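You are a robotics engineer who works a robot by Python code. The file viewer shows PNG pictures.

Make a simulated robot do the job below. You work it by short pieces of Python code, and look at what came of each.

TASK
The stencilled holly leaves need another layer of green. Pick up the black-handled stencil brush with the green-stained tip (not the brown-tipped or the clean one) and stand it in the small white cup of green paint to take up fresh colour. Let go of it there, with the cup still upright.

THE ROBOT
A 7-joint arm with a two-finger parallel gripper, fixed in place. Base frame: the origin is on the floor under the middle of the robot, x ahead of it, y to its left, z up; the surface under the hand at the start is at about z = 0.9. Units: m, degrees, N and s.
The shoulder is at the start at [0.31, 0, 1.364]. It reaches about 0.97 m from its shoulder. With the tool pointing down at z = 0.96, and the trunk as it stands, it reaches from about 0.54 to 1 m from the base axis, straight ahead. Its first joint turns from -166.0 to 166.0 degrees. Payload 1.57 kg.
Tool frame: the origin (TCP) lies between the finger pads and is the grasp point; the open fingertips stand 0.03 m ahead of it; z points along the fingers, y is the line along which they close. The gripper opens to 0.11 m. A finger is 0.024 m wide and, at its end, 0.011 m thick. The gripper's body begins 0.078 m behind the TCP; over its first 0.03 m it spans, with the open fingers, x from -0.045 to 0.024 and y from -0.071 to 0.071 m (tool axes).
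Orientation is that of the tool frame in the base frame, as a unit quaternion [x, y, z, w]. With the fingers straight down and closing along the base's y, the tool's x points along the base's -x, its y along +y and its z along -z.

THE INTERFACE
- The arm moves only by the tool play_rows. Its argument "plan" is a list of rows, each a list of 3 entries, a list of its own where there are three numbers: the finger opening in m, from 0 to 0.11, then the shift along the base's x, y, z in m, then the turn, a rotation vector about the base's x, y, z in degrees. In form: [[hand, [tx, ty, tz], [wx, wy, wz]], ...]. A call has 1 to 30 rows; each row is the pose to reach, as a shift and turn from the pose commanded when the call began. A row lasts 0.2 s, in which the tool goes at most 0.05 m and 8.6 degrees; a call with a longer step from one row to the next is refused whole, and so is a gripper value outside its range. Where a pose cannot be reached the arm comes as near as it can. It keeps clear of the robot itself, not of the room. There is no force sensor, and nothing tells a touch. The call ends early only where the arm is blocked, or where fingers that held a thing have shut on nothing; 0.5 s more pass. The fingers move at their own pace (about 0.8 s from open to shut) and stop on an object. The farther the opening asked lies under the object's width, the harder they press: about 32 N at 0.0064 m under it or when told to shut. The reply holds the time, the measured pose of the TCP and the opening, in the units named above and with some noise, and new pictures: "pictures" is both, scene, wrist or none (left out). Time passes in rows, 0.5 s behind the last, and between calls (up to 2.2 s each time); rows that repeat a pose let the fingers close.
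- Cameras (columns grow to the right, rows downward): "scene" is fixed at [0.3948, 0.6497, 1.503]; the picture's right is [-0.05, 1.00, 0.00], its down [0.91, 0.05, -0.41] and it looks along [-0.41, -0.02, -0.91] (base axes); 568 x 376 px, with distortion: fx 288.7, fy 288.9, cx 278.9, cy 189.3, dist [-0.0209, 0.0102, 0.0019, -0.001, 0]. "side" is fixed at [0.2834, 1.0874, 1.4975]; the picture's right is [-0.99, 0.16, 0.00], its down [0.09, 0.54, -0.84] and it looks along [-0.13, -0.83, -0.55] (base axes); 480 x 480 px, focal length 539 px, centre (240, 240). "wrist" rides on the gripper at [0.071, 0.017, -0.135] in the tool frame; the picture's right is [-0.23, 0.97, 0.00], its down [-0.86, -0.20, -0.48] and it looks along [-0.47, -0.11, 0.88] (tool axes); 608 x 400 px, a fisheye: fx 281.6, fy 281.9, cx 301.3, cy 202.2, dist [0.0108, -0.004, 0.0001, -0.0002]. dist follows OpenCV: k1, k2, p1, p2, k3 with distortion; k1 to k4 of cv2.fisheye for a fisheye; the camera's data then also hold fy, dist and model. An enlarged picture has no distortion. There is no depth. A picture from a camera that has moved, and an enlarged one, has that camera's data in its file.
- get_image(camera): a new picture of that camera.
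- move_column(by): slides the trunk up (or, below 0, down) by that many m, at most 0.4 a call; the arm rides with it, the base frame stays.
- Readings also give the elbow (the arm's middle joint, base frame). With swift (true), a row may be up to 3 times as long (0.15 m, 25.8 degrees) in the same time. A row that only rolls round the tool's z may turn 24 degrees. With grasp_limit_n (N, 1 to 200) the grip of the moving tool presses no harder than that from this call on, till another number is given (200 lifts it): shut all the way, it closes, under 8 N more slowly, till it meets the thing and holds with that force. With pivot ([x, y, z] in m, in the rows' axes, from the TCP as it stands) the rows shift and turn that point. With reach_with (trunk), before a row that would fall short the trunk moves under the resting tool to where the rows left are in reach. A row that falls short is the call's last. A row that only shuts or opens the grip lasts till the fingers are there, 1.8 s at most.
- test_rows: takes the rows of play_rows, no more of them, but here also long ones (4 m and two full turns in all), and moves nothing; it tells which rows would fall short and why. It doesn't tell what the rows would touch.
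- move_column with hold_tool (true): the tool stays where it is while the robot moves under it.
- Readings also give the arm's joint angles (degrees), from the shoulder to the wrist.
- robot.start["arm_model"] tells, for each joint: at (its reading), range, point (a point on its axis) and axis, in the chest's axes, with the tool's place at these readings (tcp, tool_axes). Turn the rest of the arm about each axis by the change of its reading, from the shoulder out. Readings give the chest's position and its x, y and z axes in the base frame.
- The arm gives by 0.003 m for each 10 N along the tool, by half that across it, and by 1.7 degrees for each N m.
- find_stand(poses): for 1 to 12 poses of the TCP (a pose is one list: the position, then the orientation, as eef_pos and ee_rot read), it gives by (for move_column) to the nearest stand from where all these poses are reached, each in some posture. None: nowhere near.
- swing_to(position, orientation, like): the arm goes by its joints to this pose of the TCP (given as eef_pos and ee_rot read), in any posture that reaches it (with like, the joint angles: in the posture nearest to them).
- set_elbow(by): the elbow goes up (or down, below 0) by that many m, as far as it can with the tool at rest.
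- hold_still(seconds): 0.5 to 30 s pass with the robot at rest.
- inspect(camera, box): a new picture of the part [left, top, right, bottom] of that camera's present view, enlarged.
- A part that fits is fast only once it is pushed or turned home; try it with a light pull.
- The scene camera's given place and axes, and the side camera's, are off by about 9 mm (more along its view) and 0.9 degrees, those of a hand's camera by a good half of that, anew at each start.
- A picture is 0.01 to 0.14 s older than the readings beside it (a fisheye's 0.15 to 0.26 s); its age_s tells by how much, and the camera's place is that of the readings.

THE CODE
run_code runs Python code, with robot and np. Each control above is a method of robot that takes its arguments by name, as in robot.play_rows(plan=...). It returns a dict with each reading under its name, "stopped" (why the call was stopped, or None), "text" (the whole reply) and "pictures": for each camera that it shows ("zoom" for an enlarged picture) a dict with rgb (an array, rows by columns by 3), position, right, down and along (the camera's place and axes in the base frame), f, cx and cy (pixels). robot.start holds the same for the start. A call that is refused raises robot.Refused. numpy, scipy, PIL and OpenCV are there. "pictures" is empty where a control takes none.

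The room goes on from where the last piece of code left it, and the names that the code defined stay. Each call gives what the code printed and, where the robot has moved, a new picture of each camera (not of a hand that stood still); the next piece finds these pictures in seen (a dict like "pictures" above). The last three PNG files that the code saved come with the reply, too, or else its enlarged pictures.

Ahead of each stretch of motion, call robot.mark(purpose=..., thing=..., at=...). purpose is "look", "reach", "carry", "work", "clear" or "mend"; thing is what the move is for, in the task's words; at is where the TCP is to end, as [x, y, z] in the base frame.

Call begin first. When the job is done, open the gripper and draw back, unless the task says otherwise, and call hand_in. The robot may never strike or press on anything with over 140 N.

Request:
begin()

```text
The code runs in /workdir/runs/start0.
time: 0.0
eef_pos: [0.1526, 0.5102, 1.1817]
ee_rot: [0.0, 1.0, -0.001, 0.001]
width: 0.1101
joint angles: [-65.1, 80.3, -70.2, 96.8, -97.9, 110.6, -21.2]
elbow: [0.4367, 0.3578, 1.3144]
trunk travel left (down, up): [-0.539, 0.071]
chest position: [0.3091, 0.0018, 1.3627]
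chest axes: [[1.0, 0.0, -0.0003], [0.0, 1.0, -0.0013], [0.0003, 0.0013, 1.0]]
at 0 s; pictures: scene, wrist, side
```

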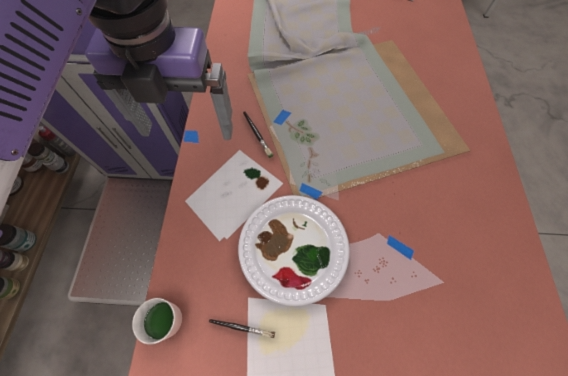

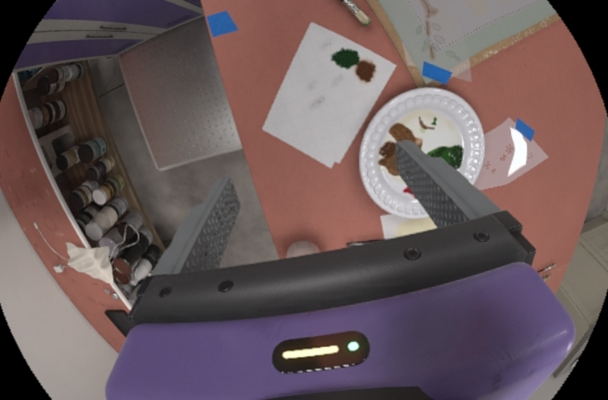

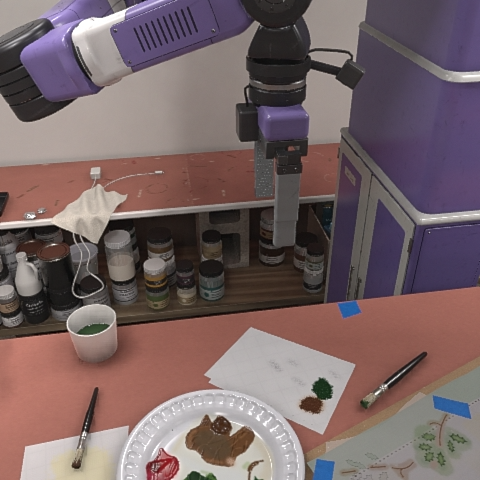

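```python
print(robot.start.keys())
print(robot.start['arm_model'])
for k,v in robot.start['pictures'].items():
    print(k,{a:b for a,b in v.items() if a!='rgb'})
from PIL import Image
z1=robot.inspect(camera='scene',box=[220,95,310,170])
z2=robot.inspect(camera='side',box=[345,335,440,430])
z3=robot.inspect(camera='scene',box=[120,270,290,376])
for z in (z1,z2,z3):
    print({a:b for a,b in z['pictures']['zoom'].items() if a!='rgb'}, z['pictures']['zoom']['rgb'].shape)
```

```text
dict_keys(['stopped', 'text', 'time', 'eef_pos', 'ee_rot', 'width', 'joint angles', 'elbow', 'trunk travel left (down, up)', 'chest position', 'chest axes', 'pictures', 'arm_model'])
{'at': [-65.15, 80.29, -70.15, 96.8, -97.85, 110.62, -21.17], 'range': [[-164.0, 164.0], [-84.0, 124.0], [-147.0, 147.0], [2.0, 147.0], [-164.0, 164.0], [-115.0, 115.0], [-172.0, 172.0]], 'point': [[-0.0004, -0.0019, 0.1008], [-0.0003, -0.0018, 0.0008], [0.0471, 0.1006, -0.0183], [0.1262, 0.3566, -0.0503], [0.0436, 0.4289, -0.0169], [-0.1572, 0.5066, 0.0642], [-0.1572, 0.5067, -0.0058]], 'axis': [[0.0003, 0.0013, -1.0], [0.9074, -0.4203, -0.0003], [0.4143, 0.8946, -0.1674], [0.3745, 0.0001, 0.9272], [-0.8727, 0.3377, 0.3525], [-0.3614, -0.9324, -0.0014], [0.0002, 0.0014, -1.0]], 'slides': [False, False, False, False, False, False, False], 'tcp': [-0.1572, 0.507, -0.1788], 'tool_axes': [[-1.0, 0.0002, -0.0002], [0.0002, 1.0, 0.0014], [0.0002, 0.0014, -1.0]]}
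scene {'position': array([0.3948, 0.6497, 1.503 ]), 'right': array([-0.052 ,  0.9986,  0.    ]), 'down': array([ 0.9127,  0.0476, -0.4059]), 'along': array([-0.4053, -0.0211, -0.9139]), 'f': 288.7, 'cx': 278.9, 'cy': 189.3, 'fy': 288.9, 'dist': array([-0.0209,  0.0102,  0.0019, -0.001 ,  0.    ]), 'model': 'radial', 'age_s': 0.106}
wrist {'position': array([0.0827, 0.526 , 1.3159]), 'right': array([ 2.278e-01,  9.737e-01, -8.000e-04]), 'down': array([ 0.8551, -0.1997,  0.4784]), 'along': array([ 0.4657, -0.1096, -0.8782]), 'f': 281.6, 'cx': 301.3, 'cy': 202.2, 'fy': 281.9, 'dist': array([ 0.0108, -0.004 ,  0.0001, -0.0002]), 'model': 'fisheye', 'age_s': 0.162}
side {'position': array([0.2834, 1.0874, 1.4975]), 'right': array([-0.9879,  0.1551,  0.    ]), 'down': array([ 0.085 ,  0.5411, -0.8367]), 'along': array([-0.1298, -0.8265, -0.5477]), 'f': 538.6, 'cx': 240.0, 'cy': 240.0, 'age_s': 0.101}
{'position': array([0.3948, 0.6497, 1.503 ]), 'right': array([-0.052 ,  0.9986,  0.    ]), 'down': array([ 0.9127,  0.0476, -0.4059]), 'along': array([-0.4053, -0.0211, -0.9139]), 'f': 1441.4, 'cx': 353.2, 'cy': 472.7, 'age_s': 0.106} (377, 568, 3)
{'position': array([0.2834, 1.0874, 1.4975]), 'right': array([-0.9879,  0.1551,  0.    ]), 'down': array([ 0.085 ,  0.5411, -0.8367]), 'along': array([-0.1298, -0.8265, -0.5477]), 'f': 2721.4, 'cx': -530.5, 'cy': -480.0, 'age_s': 0.101} (480, 480, 3)
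{'position': array([0.3948, 0.6497, 1.503 ]), 'right': array([-0.052 ,  0.9986,  0.    ]), 'down': array([ 0.9127,  0.0476, -0.4059]), 'along': array([-0.4053, -0.0211, -0.9139]), 'f': 959.2, 'cx': 530.3, 'cy': -257.1, 'age_s': 0.106} (377, 568, 3)
at 0 s; pictures: 002_zoom.png, 003_zoom.png, 004_zoom.png
```

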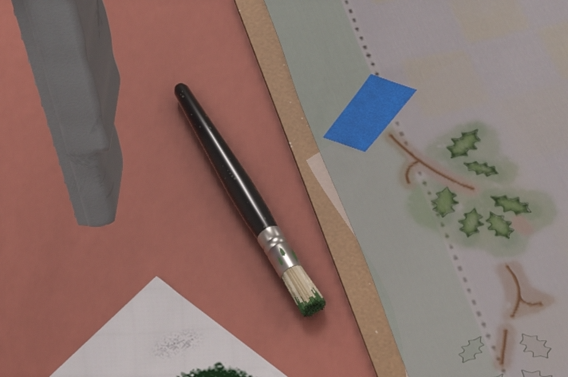

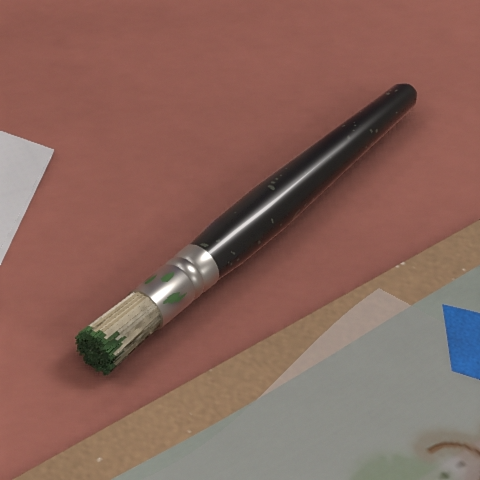

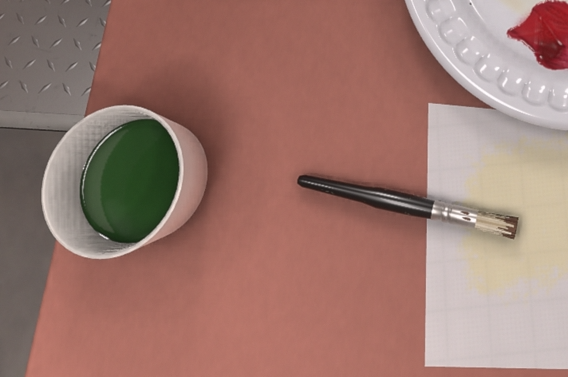

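```python
z4=robot.inspect(camera='side',box=[52,295,132,375])
z5=robot.inspect(camera='scene',box=[110,288,205,351])
z6=robot.inspect(camera='wrist',box=[190,0,470,185])
for z in (z4,z5,z6):
    print({a:b for a,b in z['pictures']['zoom'].items() if a!='rgb'}, z['pictures']['zoom']['rgb'].shape)
```

```text
{'position': array([0.2834, 1.0874, 1.4975]), 'right': array([-0.9879,  0.1551,  0.    ]), 'down': array([ 0.085 ,  0.5411, -0.8367]), 'along': array([-0.1298, -0.8265, -0.5477]), 'f': 3231.6, 'cx': 1128.0, 'cy': -330.0, 'age_s': 0.101} (480, 480, 3)
{'position': array([0.3948, 0.6497, 1.503 ]), 'right': array([-0.052 ,  0.9986,  0.    ]), 'down': array([ 0.9127,  0.0476, -0.4059]), 'along': array([-0.4053, -0.0211, -0.9139]), 'f': 1711.2, 'cx': 1006.2, 'cy': -585.1, 'age_s': 0.106} (377, 568, 3)
{'position': array([0.0827, 0.526 , 1.3159]), 'right': array([ 2.278e-01,  9.737e-01, -8.000e-04]), 'down': array([ 0.8551, -0.1997,  0.4784]), 'along': array([ 0.4657, -0.1096, -0.8782]), 'f': 444.4, 'cx': 227.0, 'cy': 545.5, 'age_s': 0.162} (608, 608, 3)
at 0 s; pictures: 005_zoom.png, 006_zoom.png, 007_zoom.png
```

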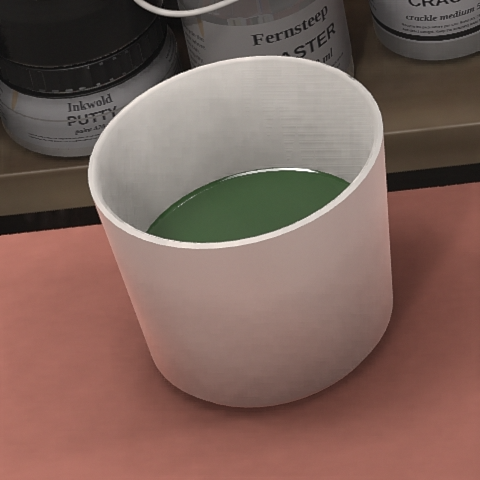

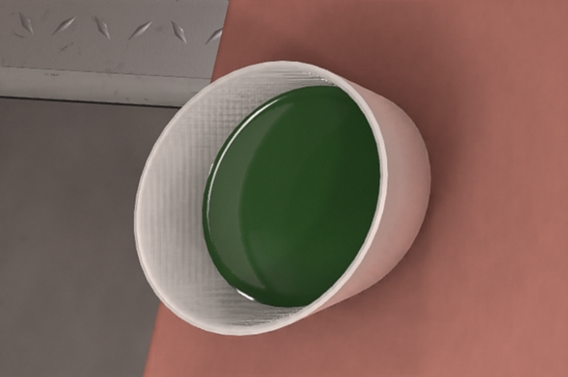

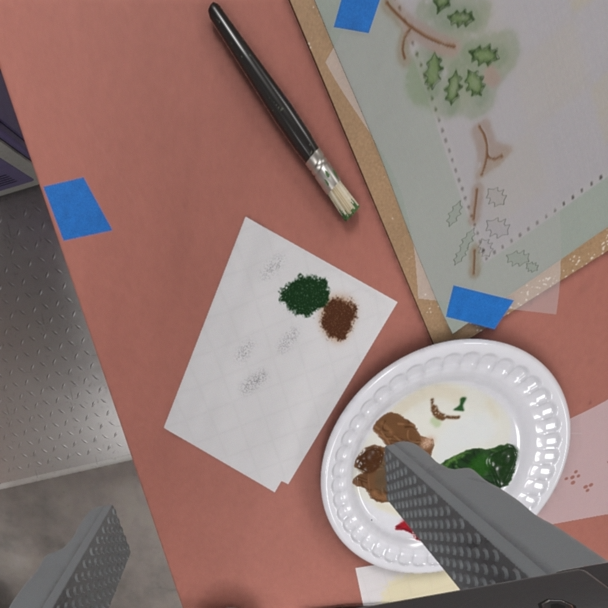

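```python
z7=robot.inspect(camera='side',box=[195,280,375,460])
z8=robot.inspect(camera='scene',box=[170,100,370,250])
z9=robot.inspect(camera='wrist',box=[240,0,420,175])
for z in (z7,z8,z9):
    print({a:b for a,b in z['pictures']['zoom'].items() if a!='rgb'}, z['pictures']['zoom']['rgb'].shape)
def ray(c,u,v):
    d=c['right']*(u-c['cx'])/c['f']+c['down']*(v-c['cy'])/c['f']+c['along']
    return np.array(c['position']),d/np.linalg.norm(d)
def tri(rs):
    A=np.zeros((3,3));b=np.zeros(3)
    for o,d in rs:
        M=np.eye(3)-np.outer(d,d);A+=M;b+=M@o
    p=np.linalg.solve(A,b)
    return p,[np.linalg.norm(np.cross(p-o,d)) for o,d in rs]
def onz(c,u,v,z):
    o,d=ray(c,u,v);return o+d*(z-o[2])/d[2]
Z=lambda z:z['pictures']['zoom']
print(tri([ray(Z(z1),180,86),ray(Z(z2),410,90),ray(Z(z6),213,5)]))
print(tri([ray(Z(z1),312,305),ray(Z(z2),97,352),ray(Z(z6),349,210)]))
print(tri([ray(Z(z1),157,276),ray(Z(z2),54,150),ray(Z(z6),246,217)]))
```

```text
{'position': array([0.2834, 1.0874, 1.4975]), 'right': array([-0.9879,  0.1551,  0.    ]), 'down': array([ 0.085 ,  0.5411, -0.8367]), 'along': array([-0.1298, -0.8265, -0.5477]), 'f': 1436.3, 'cx': 120.0, 'cy': -106.7, 'age_s': 0.101} (480, 480, 3)
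{'position': array([0.3948, 0.6497, 1.503 ]), 'right': array([-0.052 ,  0.9986,  0.    ]), 'down': array([ 0.9127,  0.0476, -0.4059]), 'along': array([-0.4053, -0.0211, -0.9139]), 'f': 721.9, 'cx': 306.1, 'cy': 224.6, 'age_s': 0.106} (377, 568, 3)
{'position': array([0.0827, 0.526 , 1.3159]), 'right': array([ 2.278e-01,  9.737e-01, -8.000e-04]), 'down': array([ 0.8551, -0.1997,  0.4784]), 'along': array([ 0.4657, -0.1096, -0.8782]), 'f': 723.5, 'cx': 201.6, 'cy': 678.1, 'age_s': 0.162} (608, 608, 3)
(array([-0.08189706,  0.54696983,  0.9087251 ]), [np.float64(0.010911113865719226), np.float64(0.005130416870838095), np.float64(0.008013223428357016)])
(array([0.04164245, 0.62155426, 0.90480104]), [np.float64(0.010007066892946788), np.float64(0.005092870849551092), np.float64(0.006936459857390814)])
(array([0.02749489, 0.54567502, 0.90107551]), [np.float64(0.010572902434175961), np.float64(0.0052604828884817234), np.float64(0.007554202587617717)])
at 0 s; pictures: 008_zoom.png, 009_zoom.png, 010_zoom.png
```

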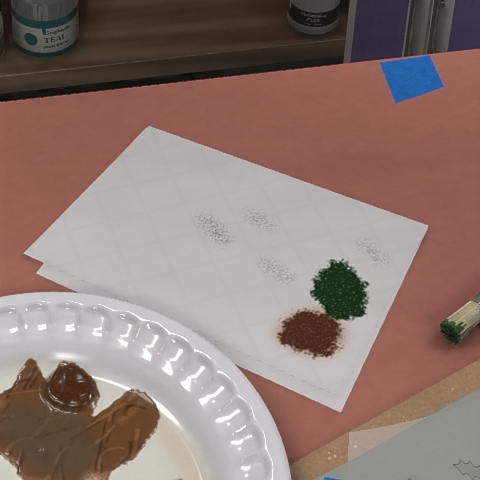

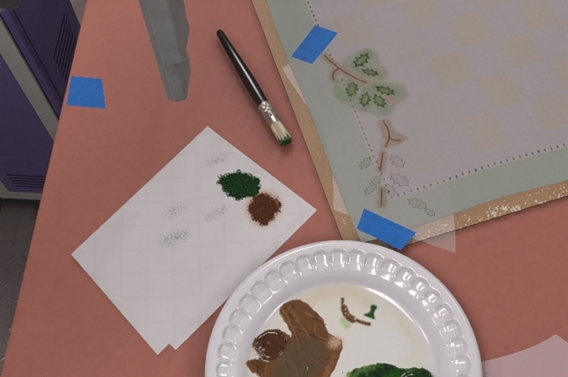

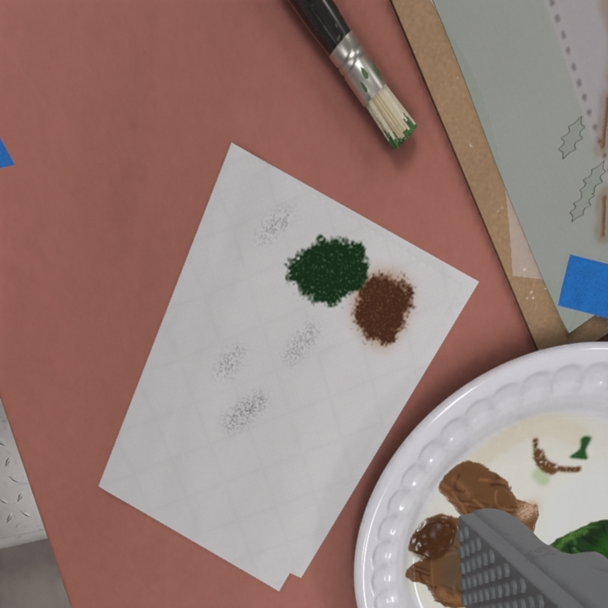

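```python
z10=robot.inspect(camera='side',box=[0,330,150,480])
z11=robot.inspect(camera='side',box=[225,150,335,260])
z12=robot.inspect(camera='scene',box=[100,60,250,160])
for z in (z10,z11,z12):
    print({a:b for a,b in z['pictures']['zoom'].items() if a!='rgb'}, z['pictures']['zoom']['rgb'].shape)
from scipy.spatial.transform import Rotation as Ro
def proj(c,p):
    q=np.array(p)-c['position']; return np.array([c['cx']+c['f']*(q@c['right'])/(q@c['along']), c['cy']+c['f']*(q@c['down'])/(q@c['along'])])
R0=Ro.from_quat(robot.start['ee_rot']);P0=np.array(robot.start['eef_pos'])
for y in (-.066,-.055,.055,.066):
  for x in (-.012,.012):
    p=P0+R0.apply([x,y,.03]);print(x,y,p.round(4),proj(Z(z11),p).round(1),proj(Z(z12),p).round(1),proj(Z(z6),p).round(1))
```

```text
{'position': array([0.2834, 1.0874, 1.4975]), 'right': array([-0.9879,  0.1551,  0.    ]), 'down': array([ 0.085 ,  0.5411, -0.8367]), 'along': array([-0.1298, -0.8265, -0.5477]), 'f': 1723.5, 'cx': 768.0, 'cy': -288.0, 'age_s': 0.101} (480, 480, 3)
{'position': array([0.2834, 1.0874, 1.4975]), 'right': array([-0.9879,  0.1551,  0.    ]), 'down': array([ 0.085 ,  0.5411, -0.8367]), 'along': array([-0.1298, -0.8265, -0.5477]), 'f': 2350.3, 'cx': 65.5, 'cy': 392.7, 'age_s': 0.101} (480, 480, 3)
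{'position': array([0.3948, 0.6497, 1.503 ]), 'right': array([-0.052 ,  0.9986,  0.    ]), 'down': array([ 0.9127,  0.0476, -0.4059]), 'along': array([-0.4053, -0.0211, -0.9139]), 'f': 1071.6, 'cx': 672.5, 'cy': 485.1, 'age_s': 0.106} (377, 568, 3)
-0.012 -0.066 [0.1647 0.4441 1.1519] [121.5 172.6] [177.6 287.2] [ 85.4 564. ]
0.012 -0.066 [0.1407 0.4441 1.1518] [196.6 167.2] [192.  236.9] [ 63.2 514.4]
-0.012 -0.055 [0.1647 0.4551 1.1518] [127.7 189.1] [205.4 288.4] [109.6 558.9]
0.012 -0.055 [0.1407 0.4551 1.1518] [203.7 183.6] [219.2 238.1] [ 88.7 508.7]
-0.012 0.055 [0.1647 0.5651 1.1516] [199.5 380.6] [485.9 301.1] [369.  504.8]
0.012 0.055 [0.1407 0.5651 1.1516] [286.  373.3] [493.3 250.3] [363.9 447.4]
-0.012 0.066 [0.1647 0.5761 1.1516] [207.9 402.8] [514.1 302.4] [396.8 499. ]
0.012 0.066 [0.1407 0.5761 1.1515] [295.5 395.3] [520.9 251.5] [393.6 440.8]
at 0 s; pictures: 011_zoom.png, 012_zoom.png, 013_zoom.png
```

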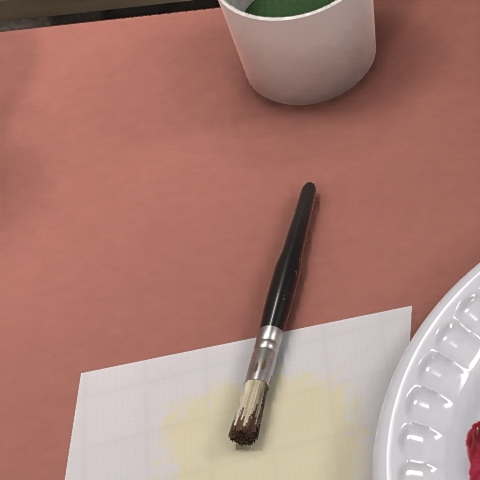

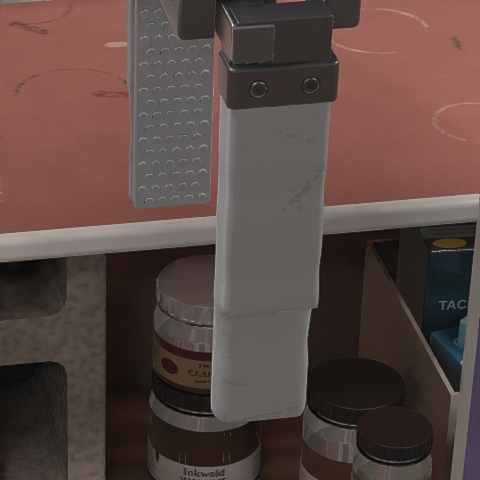

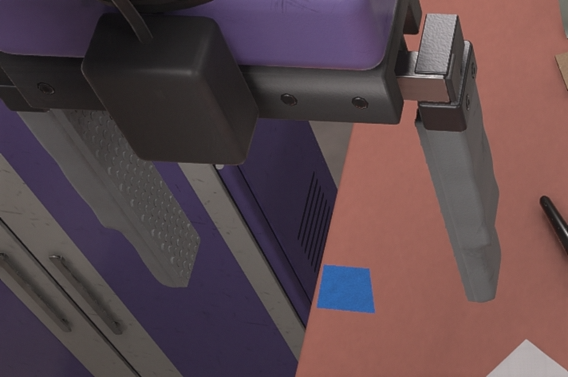

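```python
from scipy.optimize import least_squares
# obs: name -> list of (cam id, camdict, u, v, toolR)
S,D,W='scene','side','wrist'
obs={
'A':[(S,z8,208,126),(D,z7,428,226),(W,z9,232,142),(S,z1,157,276),(D,z2,54,150)],
'B':[(S,z8,316,210),(D,z7,341,412),(W,z9,479,282)],
'C':[(S,z8,71,254),(D,z7,150,126),(W,z9,99,486)],
'D':[(S,z8,157,355),(D,z7,24,254),(W,z9,279,591)],
'E':[(S,z8,177,349),(D,z7,36,273),(W,z9,302,578)],
'T1':[(S,z12,370,268),(D,z7,443,86),(W,z6,83,178)],
'T2':[(S,z12,375,313),(D,z7,396,103),(W,z6,111,231)],
'U1':[(S,z1,324,137),(D,z2,443,304),(W,z6,335,28)],
'U2':[(S,z1,363,151),(D,z2,452,373),(W,z6,371,33)],
'P1':[(S,z3,428,103),(D,z10,412,306)],
'P2':[(S,z3,425,366),(D,z10,81,373)],
'bh':[(S,z3,299,181),(D,z10,310,185)],
'gh':[(S,z1,180,86),(D,z2,410,90),(W,z6,213,5)],
'gt':[(S,z1,313,307),(D,z2,96,353),(W,z9,403,137)],
}
known={}
def fp(x,y): return P0+R0.apply([x,y,.03])
fing=[(fp(-.012,-.055),[(D,z11,133,208),(S,z12,188,287),(W,z6,130,555)]),
(fp(.012,-.055),[(D,z11,210,203),(S,z12,200,238),(W,z6,113,506)]),
(fp(-.012,.055),[(S,z12,468,301),(W,z6,389,503)]),
(fp(.012,.055),[(W,z6,386,447)]),
(fp(-.012,.066),[(D,z11,214,421),(S,z12,494,301)]),
(fp(.012,.066),[(D,z11,303,415)])]
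names=list(obs)
def corr(cid,c,x,Rt=None):
    i=[S,D,W].index(cid);t=x[6*i:6*i+3];w=x[6*i+3:6*i+6]
    if cid==W:
        Rc=np.array([c['right'],c['down'],c['along']]).T
        t=Rc@t;w=Rc@w
    r=Ro.from_rotvec(w);o=dict(c)
    o['position']=c['position']+t
    for k in('right','down','along'):o[k]=r.apply(c[k])
    return o
def res(x):
    r=[]
    for i,s in enumerate((1,1,.6)):
        r+=list(x[6*i:6*i+3]/(.007*s))+list(x[6*i+3:6*i+6]/np.radians(.6*s))
    for j,n in enumerate(names):
        p=x[19+3*j:22+3*j]
        for cid,z,u,v in obs[n]:
            c=corr(cid,Z(z),x)
            r+=list((proj(c,p)-[u,v])/(1.2 if n[0].isupper() else 4))
        if n in('A','B','C','D','E','T1','T2','P1','P2'): r.append((p[2]-x[18])/.0007)
    for p,l in fing:
        for cid,z,u,v in l:
            r+=list((proj(corr(cid,Z(z),x),p)-[u,v])/3)
    return np.array(r)
x0=np.concatenate([np.zeros(18),[.9]]+[tri([ray(Z(z),u,v) for c,z,u,v in obs[n]])[0] for n in names])
sol=least_squares(res,x0,x_scale=.01);X=sol.x
print(sol.cost,len(sol.fun));print(X[:18].reshape(3,6).round(4),X[18])
cov=np.linalg.inv(sol.jac.T@sol.jac);sd=np.sqrt(np.diag(cov))
for j,n in enumerate(names):print(n,X[19+3*j:22+3*j].round(4),sd[19+3*j:22+3*j].round(4))
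print(sol.fun.round(1))
```

```text
13.656205410558819 133
[[ 0.0018  0.0066  0.0007  0.0031  0.0035 -0.0003]
 [ 0.0002 -0.0045  0.0028 -0.0032 -0.0101 -0.0049]
 [-0.0085  0.0012 -0.0028 -0.0004 -0.0012 -0.0054]] 0.9006424624099323
A [0.0267 0.543  0.9008] [0.0014 0.0013 0.0021]
B [0.1107 0.6532 0.9004] [0.0012 0.0014 0.0021]
C [0.1665 0.4353 0.9007] [0.0011 0.0015 0.0022]
D [0.2534 0.525  0.9006] [0.0011 0.0013 0.0022]
E [0.2481 0.5404 0.9008] [0.0011 0.0013 0.0022]
T1 [-0.0229  0.4307  0.9008] [0.0018 0.0017 0.0022]
T2 [0.0119 0.4402 0.9005] [0.0016 0.0016 0.0022]
U1 [-0.0577  0.6197  0.9046] [0.0019 0.0015 0.0021]
U2 [-0.0503  0.6412  0.9036] [0.0018 0.0015 0.0021]
P1 [0.362  0.5963 0.9005] [0.0016 0.0015 0.0022]
P2 [0.4933 0.607  0.9007] [0.0023 0.0018 0.0022]
bh [0.4071 0.5275 0.9058] [0.0022 0.0033 0.0049]
gh [-0.0833  0.5443  0.9081] [0.0026 0.0022 0.0033]
gt [0.0427 0.6203 0.9054] [0.0017 0.0017 0.0028]
[ 0.3  0.9  0.1  0.3  0.3 -0.   0.  -0.6  0.4 -0.3 -1.  -0.5 -2.   0.3
 -0.7 -0.1 -0.2 -0.9 -0.4  0.   0.6 -0.   0.3  0.7 -0.5 -0.1  0.3  0.3
  0.2  0.5 -0.5 -0.5 -0.3  0.1 -0.2 -0.3  0.3 -0.2 -0.1  0.3 -0.3  0.1
  0.1  0.5 -0.6 -0.2  0.1 -0.3  0.3 -0.1 -0.5 -0.   0.4  0.5 -0.1  0.3
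  0.2 -0.9  0.4  0.8  0.3  0.5  0.1  0.2 -0.5 -0.2 -0.3 -0.1  0.8 -0.4
 -0.2 -0.4 -0.1 -0.6  0.3  0.3 -1.   1.7  0.7  0.1 -0.5 -1.4 -0.2  0.3
 -0.2 -0.2 -0.2 -0.2 -0.   0.   0.   0.   0.  -0.  -0.2 -0.1  0.   0.
 -0.1  0.1  0.  -0.   0.2 -0.2 -0.1 -0.1  0.1  0.1 -0.1 -0.2 -0.3 -0.3
  0.3  0.5  0.1 -0.5 -0.8  0.4 -0.1 -0.2 -0.1 -0.4 -0.  -0.2  0.1 -0.3
 -0.1  0.6  0.6  0.3  0.4  0.3 -0.2]
at 0 s; pictures: none, as the robot has not moved
```

```python
import cv2
cS=corr(S,Z(z5),X);cD=corr(D,Z(z4),X)
rim=[(cD,88,178),(cD,270,55),(cD,384,125),(cD,190,249),(cD,330,211),(cD,150,91),(cS,135,225),(cS,285,61),(cS,387,175),(cS,235,335),(cS,178,112),(cS,340,282)]
base=[(cD,250,407),(cD,375,348),(cD,170,381),(cD,320,390),(cS,431,175),(cS,415,125),(cS,420,225)]
liq=[(cS,203,215),(cS,330,85),(cS,280,307),(cD,290,169),(cD,148,232),(cD,350,182)]
def rc(x):
    r=[]
    for pts,zz,rr in((rim,x[2],x[3]),(base,0.9006,x[4]),(liq,x[5],x[6])):
        for c,u,v in pts: r.append(np.linalg.norm(onz(c,u,v,zz)[:2]-x[:2])-rr)
    return np.array(r)*1000
s=least_squares(rc,[.42,.43,.96,.04,.035,.93,.035],x_scale=.01);CUP=s.x;print(CUP.round(4),s.fun.round(1))
ims=[]
for c in(cS,cD):
    im=c['rgb'].copy()
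    for zz,rr in((CUP[2],CUP[3]),(.9006,CUP[4]),(CUP[5],CUP[6])):
        for a in np.linspace(0,6.28,60):
            cv2.circle(im,tuple(int(round(q)) for q in proj(c,[CUP[0]+rr*np.cos(a),CUP[1]+rr*np.sin(a),zz])),1,(255,0,0),-1)
    ims.append(im)
Image.fromarray(ims[0]).save('a.png');Image.fromarray(ims[1]).save('b.png')
c1=corr(S,Z(z1),X)
for n,(u,v) in dict(end=(178,83),f0=(268,232),f1=(291,271),tip=(315,312),l1=(175,93),r1=(188,86),l2=(236,203),r2=(260,192),l3=(258,237),r3=(277,227),l4=(300,309),r4=(325,298)).items():print(n,onz(c1,u,v,.908).round(4))
```

```text
[0.4109 0.4441 0.9618 0.0358 0.0291 0.9275 0.031 ] [ 0.4  0.5  0.1  0.2  0.2 -0.2 -0.4  0.1  0.1  0.  -0.1 -1.1 -0.9 -0.7
  0.6 -1.4  1.   1.   0.5 -0.4  0.1 -0.  -0.2  0.2  0.2]
end [-0.0849  0.543   0.908 ]
f0 [0.0032 0.5962 0.908 ]
f1 [0.0249 0.6089 0.908 ]
tip [0.0471 0.6219 0.908 ]
l1 [-0.0785  0.5421  0.908 ]
r1 [-0.0833  0.5483  0.908 ]
l2 [-0.0128  0.5791  0.908 ]
r2 [-0.02    0.5904  0.908 ]
l3 [0.0064 0.5915 0.908 ]
r3 [1.000e-04 6.003e-01 9.080e-01]
l4 [0.0458 0.6147 0.908 ]
r4 [0.0391 0.6262 0.908 ]
at 0 s; pictures: a.png, b.png
```

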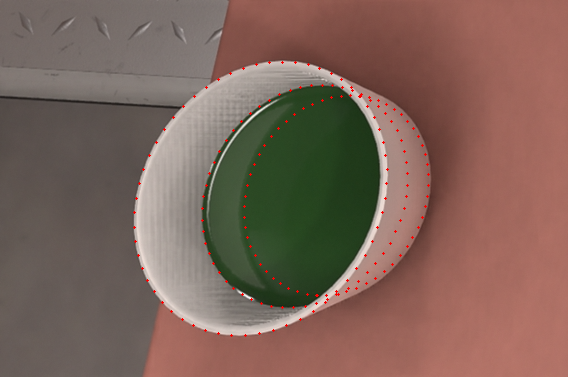

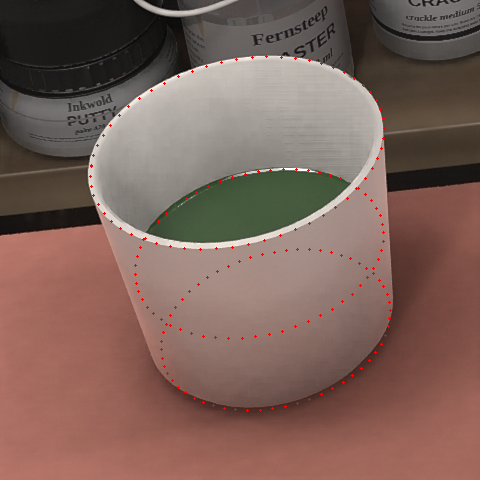

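```python
from scipy.spatial.transform import Slerp
TZ=.9006
def toolR(yaw,al):
    d=np.array([np.cos(np.radians(yaw)),np.sin(np.radians(yaw)),0]);a=np.radians(al);k=np.array([0,0,1.])
    z=d*np.sin(a)-k*np.cos(a);x=-d*np.cos(a)-k*np.sin(a)
    return Ro.from_matrix(np.array([x,np.cross(z,x),z]).T)
end=np.array([-.085,.543,.9075]);tip=np.array([.044,.6205,.9075]);dB=(tip-end)/np.linalg.norm(tip-end);yawB=np.degrees(np.arctan2(dB[1],dB[0]));print(yawB,np.linalg.norm(tip-end))
AL=13
Rg=toolR(yawB,AL)
G=tip-dB*.097
hz=TZ+.0015+.03*np.cos(np.radians(AL))+.012*np.sin(np.radians(AL))
zt=Rg.apply([0,0,1]);Pg=G-zt*(hz-G[2])/-zt[2];print(Pg)
Ppre=Pg-zt*.06
cmdP,cmdR=P0.copy(),R0
def rows(l): return [[float(w),[float(a) for a in p-cmdP],[float(a) for a in (r*cmdR.inv()).as_rotvec(degrees=True)]] for p,r,w in l]
tipT=Rg.inv().apply(tip-Pg);print(tipT)
for yaw in(31,15,0,-20,-45):
    Rf=toolR(yaw,AL-61);dd=np.array([np.cos(np.radians(yaw)),np.sin(np.radians(yaw)),0])
    Pf=np.array([CUP[0],CUP[1],.907])+dd*.004-Rf.apply(tipT)
    t=robot.test_rows(plan=rows([(Ppre,Rg,.04),(Pg,Rg,.04),(Pg+[0,0,.08],Rg,.04),(Pf+[0,0,.09],Rf,.04),(Pf,Rf,.04),(Pf-Rf.apply([0,0,.08]),Rf,.04)]))
    print(yaw,Pf.round(3),t['text'])
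```

```text
30.996403696354033 0.15049003289254742
[-0.04439876  0.56739222  0.93403051]
[-9.45138963e-02 -1.00707176e-17  4.90486284e-02]
31 [0.391 0.432 1.01 ] every row is in reach
15 [0.389 0.438 1.01 ] every row is in reach
0 [0.388 0.444 1.01 ] every row is in reach
-20 [0.389 0.452 1.01 ] every row is in reach
-45 [0.395 0.46  1.01 ] every row is in reach
at 0 s; pictures: scene, wrist, side
```

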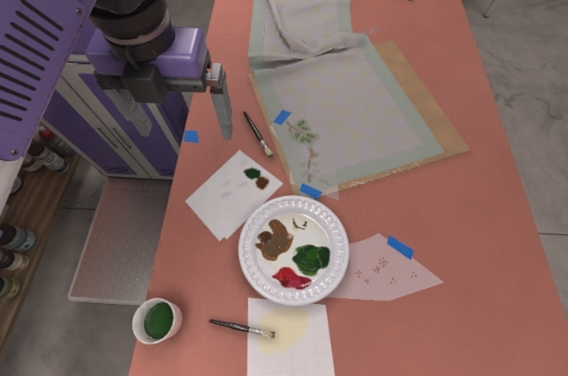

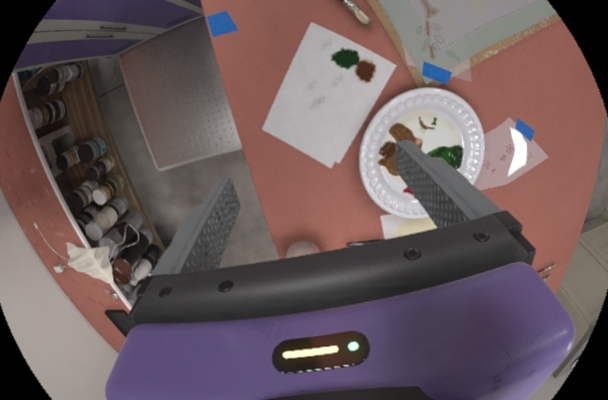

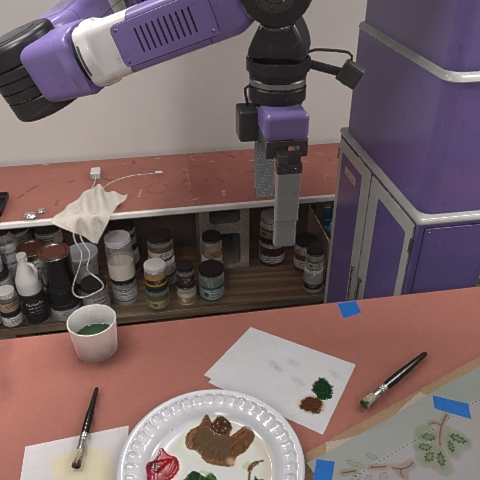

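```python
def bez(pts,t):
    pts=[np.array(p,float) for p in pts]
    while len(pts)>1: pts=[a*(1-t)+b*t for a,b in zip(pts,pts[1:])]
    return pts[0]
def ease(n,k=2):
    v=np.array([min(1,(i+.6)/k,(n-i-.4)/k) for i in range(n)]);return np.cumsum(v)/v.sum()
def curve(pts,Ra,Rb,wa,wb,n,r0=0,r1=1):
    ts=np.linspace(0,1,300);ps=np.array([bez(pts,t) for t in ts]);L=np.r_[0,np.cumsum(np.linalg.norm(np.diff(ps,axis=0),axis=1))];L/=L[-1]
    sl=Slerp([0,1],Ro.concatenate([Ra,Rb]))
    return [(bez(pts,np.interp(s,L,ts)),sl(np.clip((s-r0)/(r1-r0),0,1)),wa+(wb-wa)*min(1,s/.85)) for s in ease(n)]
def play(l,**k):
    global cmdP,cmdR,last
    last=robot.play_rows(plan=rows(l),**k);print(last['text'])
    if last['stopped'] is None: cmdP,cmdR=np.array(l[-1][0]),l[-1][1]
    else: print('STOPPED',last['stopped'])
    print('err',(np.array(last['eef_pos'])-l[-1][0]).round(4),(Ro.from_quat(last['ee_rot'])*l[-1][1].inv()).as_rotvec(degrees=True).round(2))
    return last
Ppre=Pg-zt*.05
robot.mark(purpose='reach',thing='black-handled stencil brush with the green-stained tip',at=[float(a) for a in Pg])
play(curve([cmdP,Ppre-zt*.12,Ppre],cmdR,Rg,.11,.038,10,0,.9))
za=robot.inspect(camera='wrist',box=[220,90,400,270])
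zb=robot.inspect(camera='side',box=[340,290,470,420])
zc=robot.inspect(camera='scene',box=[200,80,320,165])
```

```text
time: 3.2
eef_pos: [-0.0526, 0.5583, 0.9845]
ee_rot: [-0.267, 0.957, 0.03, 0.108]
width: 0.0377
joint angles: [-103.1, 77.9, -92.3, 51.3, -108.8, 87.9, -54.8]
elbow: [0.1901, 0.3516, 1.282]
joints allow a turn about the tool's z of: [240.0, -110.0]
trunk travel left (down, up): [-0.539, 0.071]
chest position: [0.3087, 0.0018, 1.3627]
chest axes: [[1.0, 0.0, 0.0], [0.0, 1.0, -0.0014], [0.0, 0.0014, 1.0]]
err [ 0.0014 -0.0033  0.0018] [-0.08  0.1   0.18]
at 3 s; pictures: scene, wrist, side, 021_zoom.png, 022_zoom.png, 023_zoom.png
```

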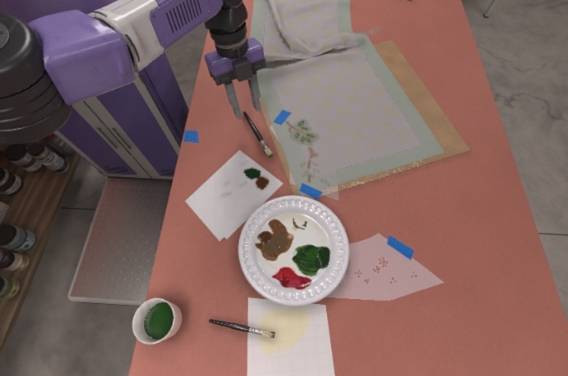

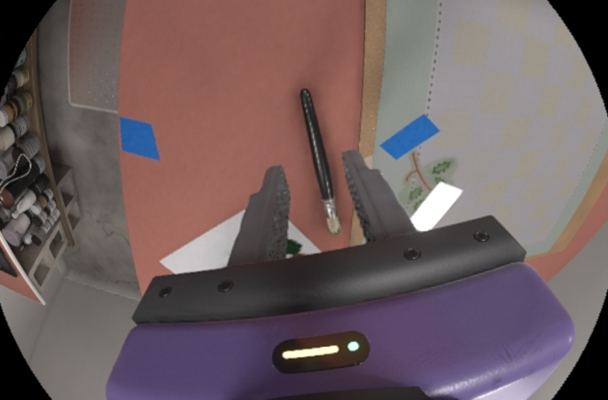

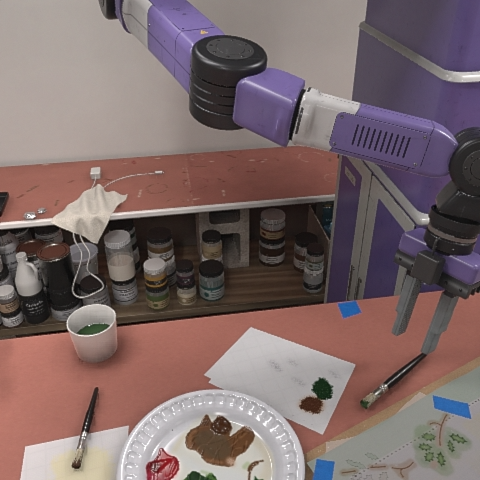

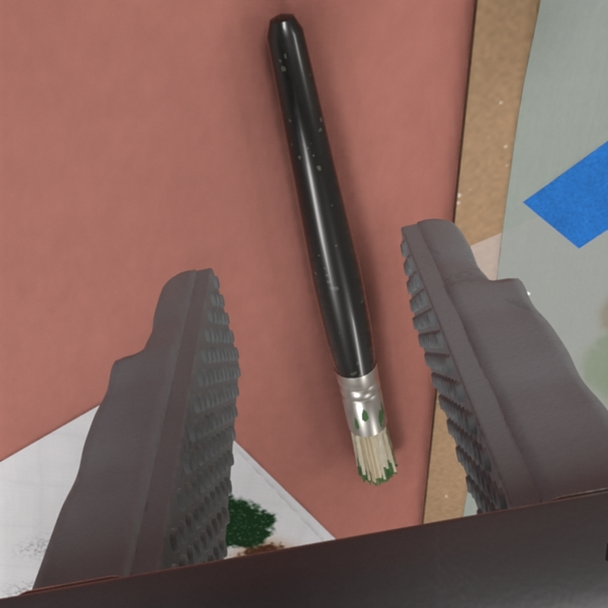

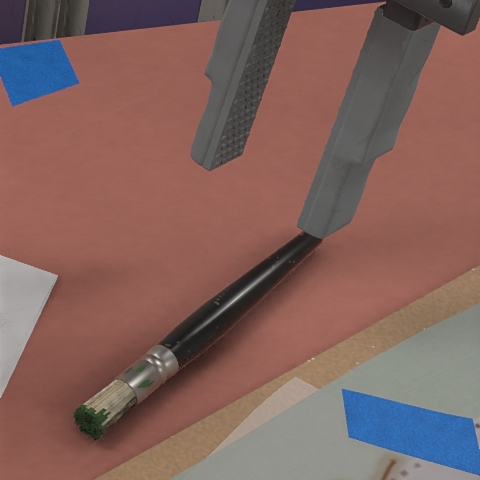

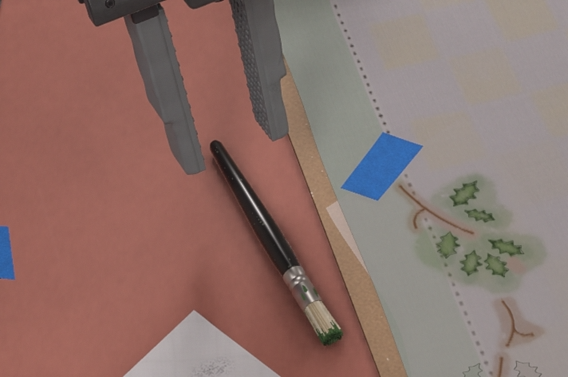

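```python
print(za.keys(), za['text'])
g=robot.get_image(camera='wrist');print(g['text'])
for c in (Z(za),seen['wrist'],g['pictures']['wrist']): print(c['position'],c['along'])
camT=R0.inv().apply(robot.start['pictures']['wrist']['position']-P0);print(camT)
print('tcp from cam',Z(za)['position']-cmdR.apply(camT),Z(za)['position']-cmdR.apply([.071,.017,-.135]),cmdP)
obs['U1']+=[(W,za,523,202),(D,zb,342,389),(S,zc,341,187)]
obs['U2']+=[(W,za,580,248),(D,zb,348,438),(S,zc,378,200)]
obs['gh']+=[(W,za,284,22)]
obs['gt']+=[(W,za,376,473)]
sol=least_squares(res,X,x_scale=.01);X2=sol.x
print(sol.cost,len(sol.fun));print(X2[:18].reshape(3,6).round(4),X2[18])
cov=np.linalg.inv(sol.jac.T@sol.jac);sd=np.sqrt(np.diag(cov))
for j,n in enumerate(names):print(n,X2[19+3*j:22+3*j].round(4),sd[19+3*j:22+3*j].round(4))
Pn=np.array(last['eef_pos']);Rn=Ro.from_quat(last['ee_rot'])
for nm,cid,z in(('a',W,za),('b',D,zb),('c',S,zc)):
    c=corr(cid,Z(z),X2);im=c['rgb'].copy()
    for y in(-.03,-.019,.019,.03):
        for x in(-.012,.012):
            cv2.circle(im,tuple(int(round(q)) for q in proj(c,Pn+Rn.apply([x,y,.03]))),2,(255,0,0),-1)
    for p in(end,tip,G):cv2.circle(im,tuple(int(round(q)) for q in proj(c,p)),2,(0,255,255),-1)
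    Image.fromarray(im).save(nm+'.png')
```

```text
dict_keys(['stopped', 'text', '3.09 times; it has an f, cx and cy of its own', 'pictures']) 3.09 times; it has an f, cx and cy of its own
taken
[-0.145   0.5188  1.0984] [ 0.6109  0.2424 -0.7537]
[-0.145   0.5188  1.0984] [ 0.6109  0.2424 -0.7537]
[-0.145   0.5188  1.0984] [ 0.6109  0.2424 -0.7537]
[ 0.06963143  0.01553143 -0.13437086]
tcp from cam [-0.05293286  0.55599285  0.98313672] [-0.05091219  0.5554936   0.98283157] [-0.05404015  0.56159991  0.98274902]
17.600731229998612 149
[[ 0.0008  0.0093  0.0005 -0.0021  0.0017  0.0034]
 [-0.0014 -0.0034  0.0024 -0.0043 -0.0107 -0.0022]
 [-0.0074  0.0014 -0.0026 -0.0001 -0.006  -0.0124]] 0.8987644252121513
A [0.0261 0.5408 0.8988] [0.0008 0.0009 0.001 ]
B [0.11   0.6516 0.8984] [0.001  0.001  0.0011]
C [0.1668 0.4332 0.8989] [0.0009 0.0011 0.0011]
D [0.2536 0.5236 0.8988] [0.0011 0.0011 0.0011]
E [0.2482 0.539  0.899 ] [0.0011 0.0011 0.0011]
T1 [-0.0235  0.4279  0.8989] [0.001  0.0011 0.0012]
T2 [0.0115 0.4375 0.8986] [0.001  0.001  0.0012]
U1 [-0.0593  0.617   0.9015] [0.0008 0.0009 0.001 ]
U2 [-0.0515  0.639   0.9013] [0.0008 0.001  0.0009]
P1 [0.3623 0.5954 0.8987] [0.0014 0.0014 0.0011]
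P2 [0.494  0.6066 0.8989] [0.0019 0.0017 0.0011]
bh [0.4078 0.5266 0.9042] [0.002  0.0033 0.0046]
gh [-0.0846  0.5417  0.9057] [0.0009 0.001  0.0017]
gt [0.0426 0.6188 0.9046] [0.0011 0.0012 0.0013]
at 3 s; pictures: a.png, b.png, c.png
```

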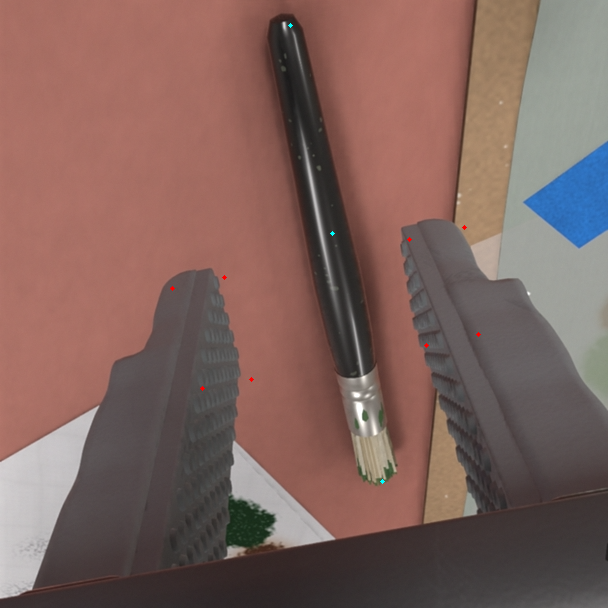

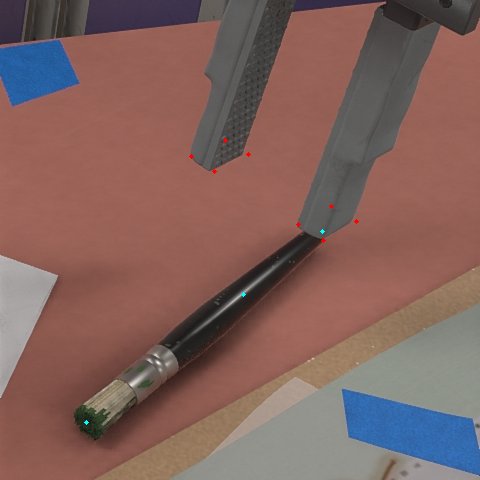

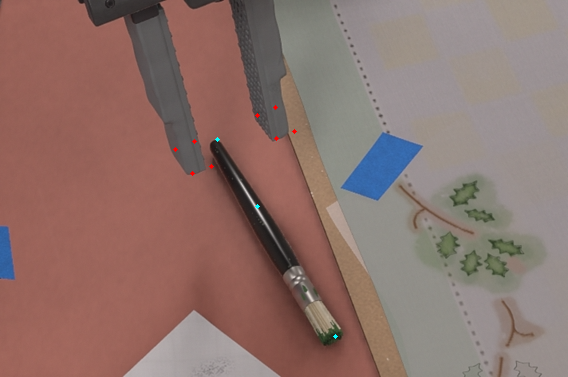

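```python
def Rcam(c): return Ro.from_matrix(np.array([c['right'],c['down'],c['along']]).T)
Rtc=R0.inv()*Rcam(robot.start['pictures']['wrist']);print(Rtc.as_matrix().T.round(4))
def toolfrom(c):
    R=Rcam(c)*Rtc.inv();return c['position']-R.apply([.071,.017,-.135]),R
Pa,Ra=toolfrom(robot.start['pictures']['wrist']);Pb,Rb=toolfrom(Z(za));print(Pa,Pb,(Rb*cmdR.inv()).as_rotvec(degrees=True))
fa=lambda x,y:Pa+Ra.apply([x,y,.03]);fb=lambda x,y:Pb+Rb.apply([x,y,.03])
fing=[(fa(-.012,-.055),[(D,z11,133,208),(S,z12,188,287),(W,z6,130,555)]),
(fa(.012,-.055),[(D,z11,210,203),(S,z12,200,238),(W,z6,113,506)]),
(fa(-.012,.055),[(S,z12,468,301),(W,z6,389,503)]),
(fa(.012,.055),[(W,z6,386,447)]),
(fa(-.012,.065),[(D,z11,214,421),(S,z12,494,301)]),
(fa(.012,.065),[(D,z11,303,415)]),
(fb(.012,-.0195),[(W,za,213,268),(D,zb,243,154)]),
(fb(.012,.0195),[(W,za,401,227)]),
(fb(-.012,-.0195),[(D,zb,209,171),(S,zc,206,170)]),
(fb(-.012,.0195),[(D,zb,297,226),(S,zc,271,141)]),
]
sol=least_squares(res,X2,x_scale=.01);X3=sol.x
print(sol.cost,len(sol.fun));print(X3[:18].reshape(3,6).round(4),X3[18])
cov=np.linalg.inv(sol.jac.T@sol.jac);sd=np.sqrt(np.diag(cov))
pts={n:X3[19+3*j:22+3*j] for j,n in enumerate(names)}
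for j,n in enumerate(names):print(n,pts[n].round(4),sd[19+3*j:22+3*j].round(4))
print(sol.fun[-40:].round(1))
for n in('gh','gt'):print(Rb.inv().apply(pts[n]-Pb))
```

```text
[[-2.278e-01  9.737e-01 -7.000e-04]
 [-8.561e-01 -2.006e-01 -4.763e-01]
 [-4.639e-01 -1.079e-01  8.793e-01]]
[0.15396982 0.50873018 1.18107654] [-0.05116852  0.55553081  0.98263515] [-0.08159827  0.08789165  0.12313728]
17.457747748489442 163
[[ 0.0028  0.0065 -0.0001  0.0002  0.0032  0.0021]
 [ 0.0011 -0.0061  0.0026 -0.0028 -0.0095 -0.0036]
 [-0.0089  0.0028 -0.0016  0.0005 -0.0043 -0.0102]] 0.8991115166248244
A [0.0275 0.5401 0.8992] [0.0006 0.0007 0.0008]
B [0.1114 0.6507 0.8988] [0.0007 0.0009 0.0009]
C [0.1679 0.4325 0.8992] [0.0008 0.001  0.001 ]
D [0.2547 0.5226 0.8991] [0.0008 0.0011 0.001 ]
E [0.2494 0.538  0.8993] [0.0008 0.0011 0.001 ]
T1 [-0.0221  0.4274  0.8992] [0.0009 0.0009 0.001 ]
T2 [0.0128 0.437  0.8989] [0.0008 0.0009 0.001 ]
U1 [-0.0577  0.6163  0.9022] [0.0005 0.0005 0.0006]
U2 [-0.0498  0.6383  0.902 ] [0.0005 0.0006 0.0006]
P1 [0.3633 0.5942 0.899 ] [0.0009 0.0013 0.001 ]
P2 [0.4948 0.6053 0.8992] [0.0013 0.0016 0.001 ]
bh [0.4087 0.5254 0.9043] [0.0017 0.0032 0.0046]
gh [-0.083   0.5412  0.9063] [0.0007 0.0008 0.0014]
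gt [0.0441 0.6179 0.9051] [0.0009 0.001  0.0012]
[ 0.4 -0.6  0.1 -0.  -0.   0.3  0.4 -0.3 -0.2 -0.5  0.8 -0.  -0.2 -0.5
 -0.3  0.  -0.2  0.1 -0.4 -0.2  0.4  0.3 -0.4  0.4  0.  -0.5 -0.3  0.1
  0.3  0.1 -0.1  0.4  0.5  0.1  0.4 -0.6 -0.2 -0.2  0.7 -0.1]
[0.05078786 0.00418569 0.06667234]
[-0.09366724  0.00422259  0.10093388]
at 3 s; pictures: none, as the robot has not moved
```

```python
X=X3;TZ=.8995
end=np.r_[pts['gh'][:2],.906];tip=np.r_[pts['gt'][:2],.906];dB=(tip-end)/np.linalg.norm(tip-end)
G=tip-dB*.096
hz=TZ+.0015+.03*np.cos(np.radians(AL))+.012*np.sin(np.radians(AL))
Pg=G-zt*(hz-G[2])/-zt[2]
off=Pb-cmdP;print(Pg,off)
T=Pg-off
l=curve([cmdP,T-zt*.025,T],cmdR,Rg,.038,.038,5)
l+=[(T,Rg,0.)]
robot.mark(purpose='reach',thing='black-handled stencil brush with the green-stained tip',at=[float(a) for a in Pg])
play(l,grasp_limit_n=25)
za2=robot.inspect(camera='wrist',box=[200,50,430,280])
zb2=robot.inspect(camera='side',box=[345,320,450,425])
print(toolfrom(Z(za2))[0])
```

```text
[-0.04340139  0.56510159  0.93293051] [ 0.00287163 -0.0060691  -0.00011387]
time: 5.9
eef_pos: [-0.0453, 0.569, 0.9344]
ee_rot: [-0.268, 0.957, 0.029, 0.108]
width: 0.0121
joint angles: [-106.3, 74.4, -93.4, 41.6, -109.4, 82.5, -59.7]
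elbow: [0.1702, 0.342, 1.2605]
joints allow a turn about the tool's z of: [240.0, -110.0]
trunk travel left (down, up): [-0.539, 0.071]
chest position: [0.3088, 0.0018, 1.3627]
chest axes: [[1.0, 0.0, 0.0], [0.0, 1.0, -0.0013], [0.0, 0.0013, 1.0]]
err [ 0.001  -0.0022  0.0014] [-0.2   0.07  0.28]
[-0.04381841  0.56723738  0.932814  ]
at 6 s; pictures: scene, wrist, side, 027_zoom.png, 028_zoom.png
```

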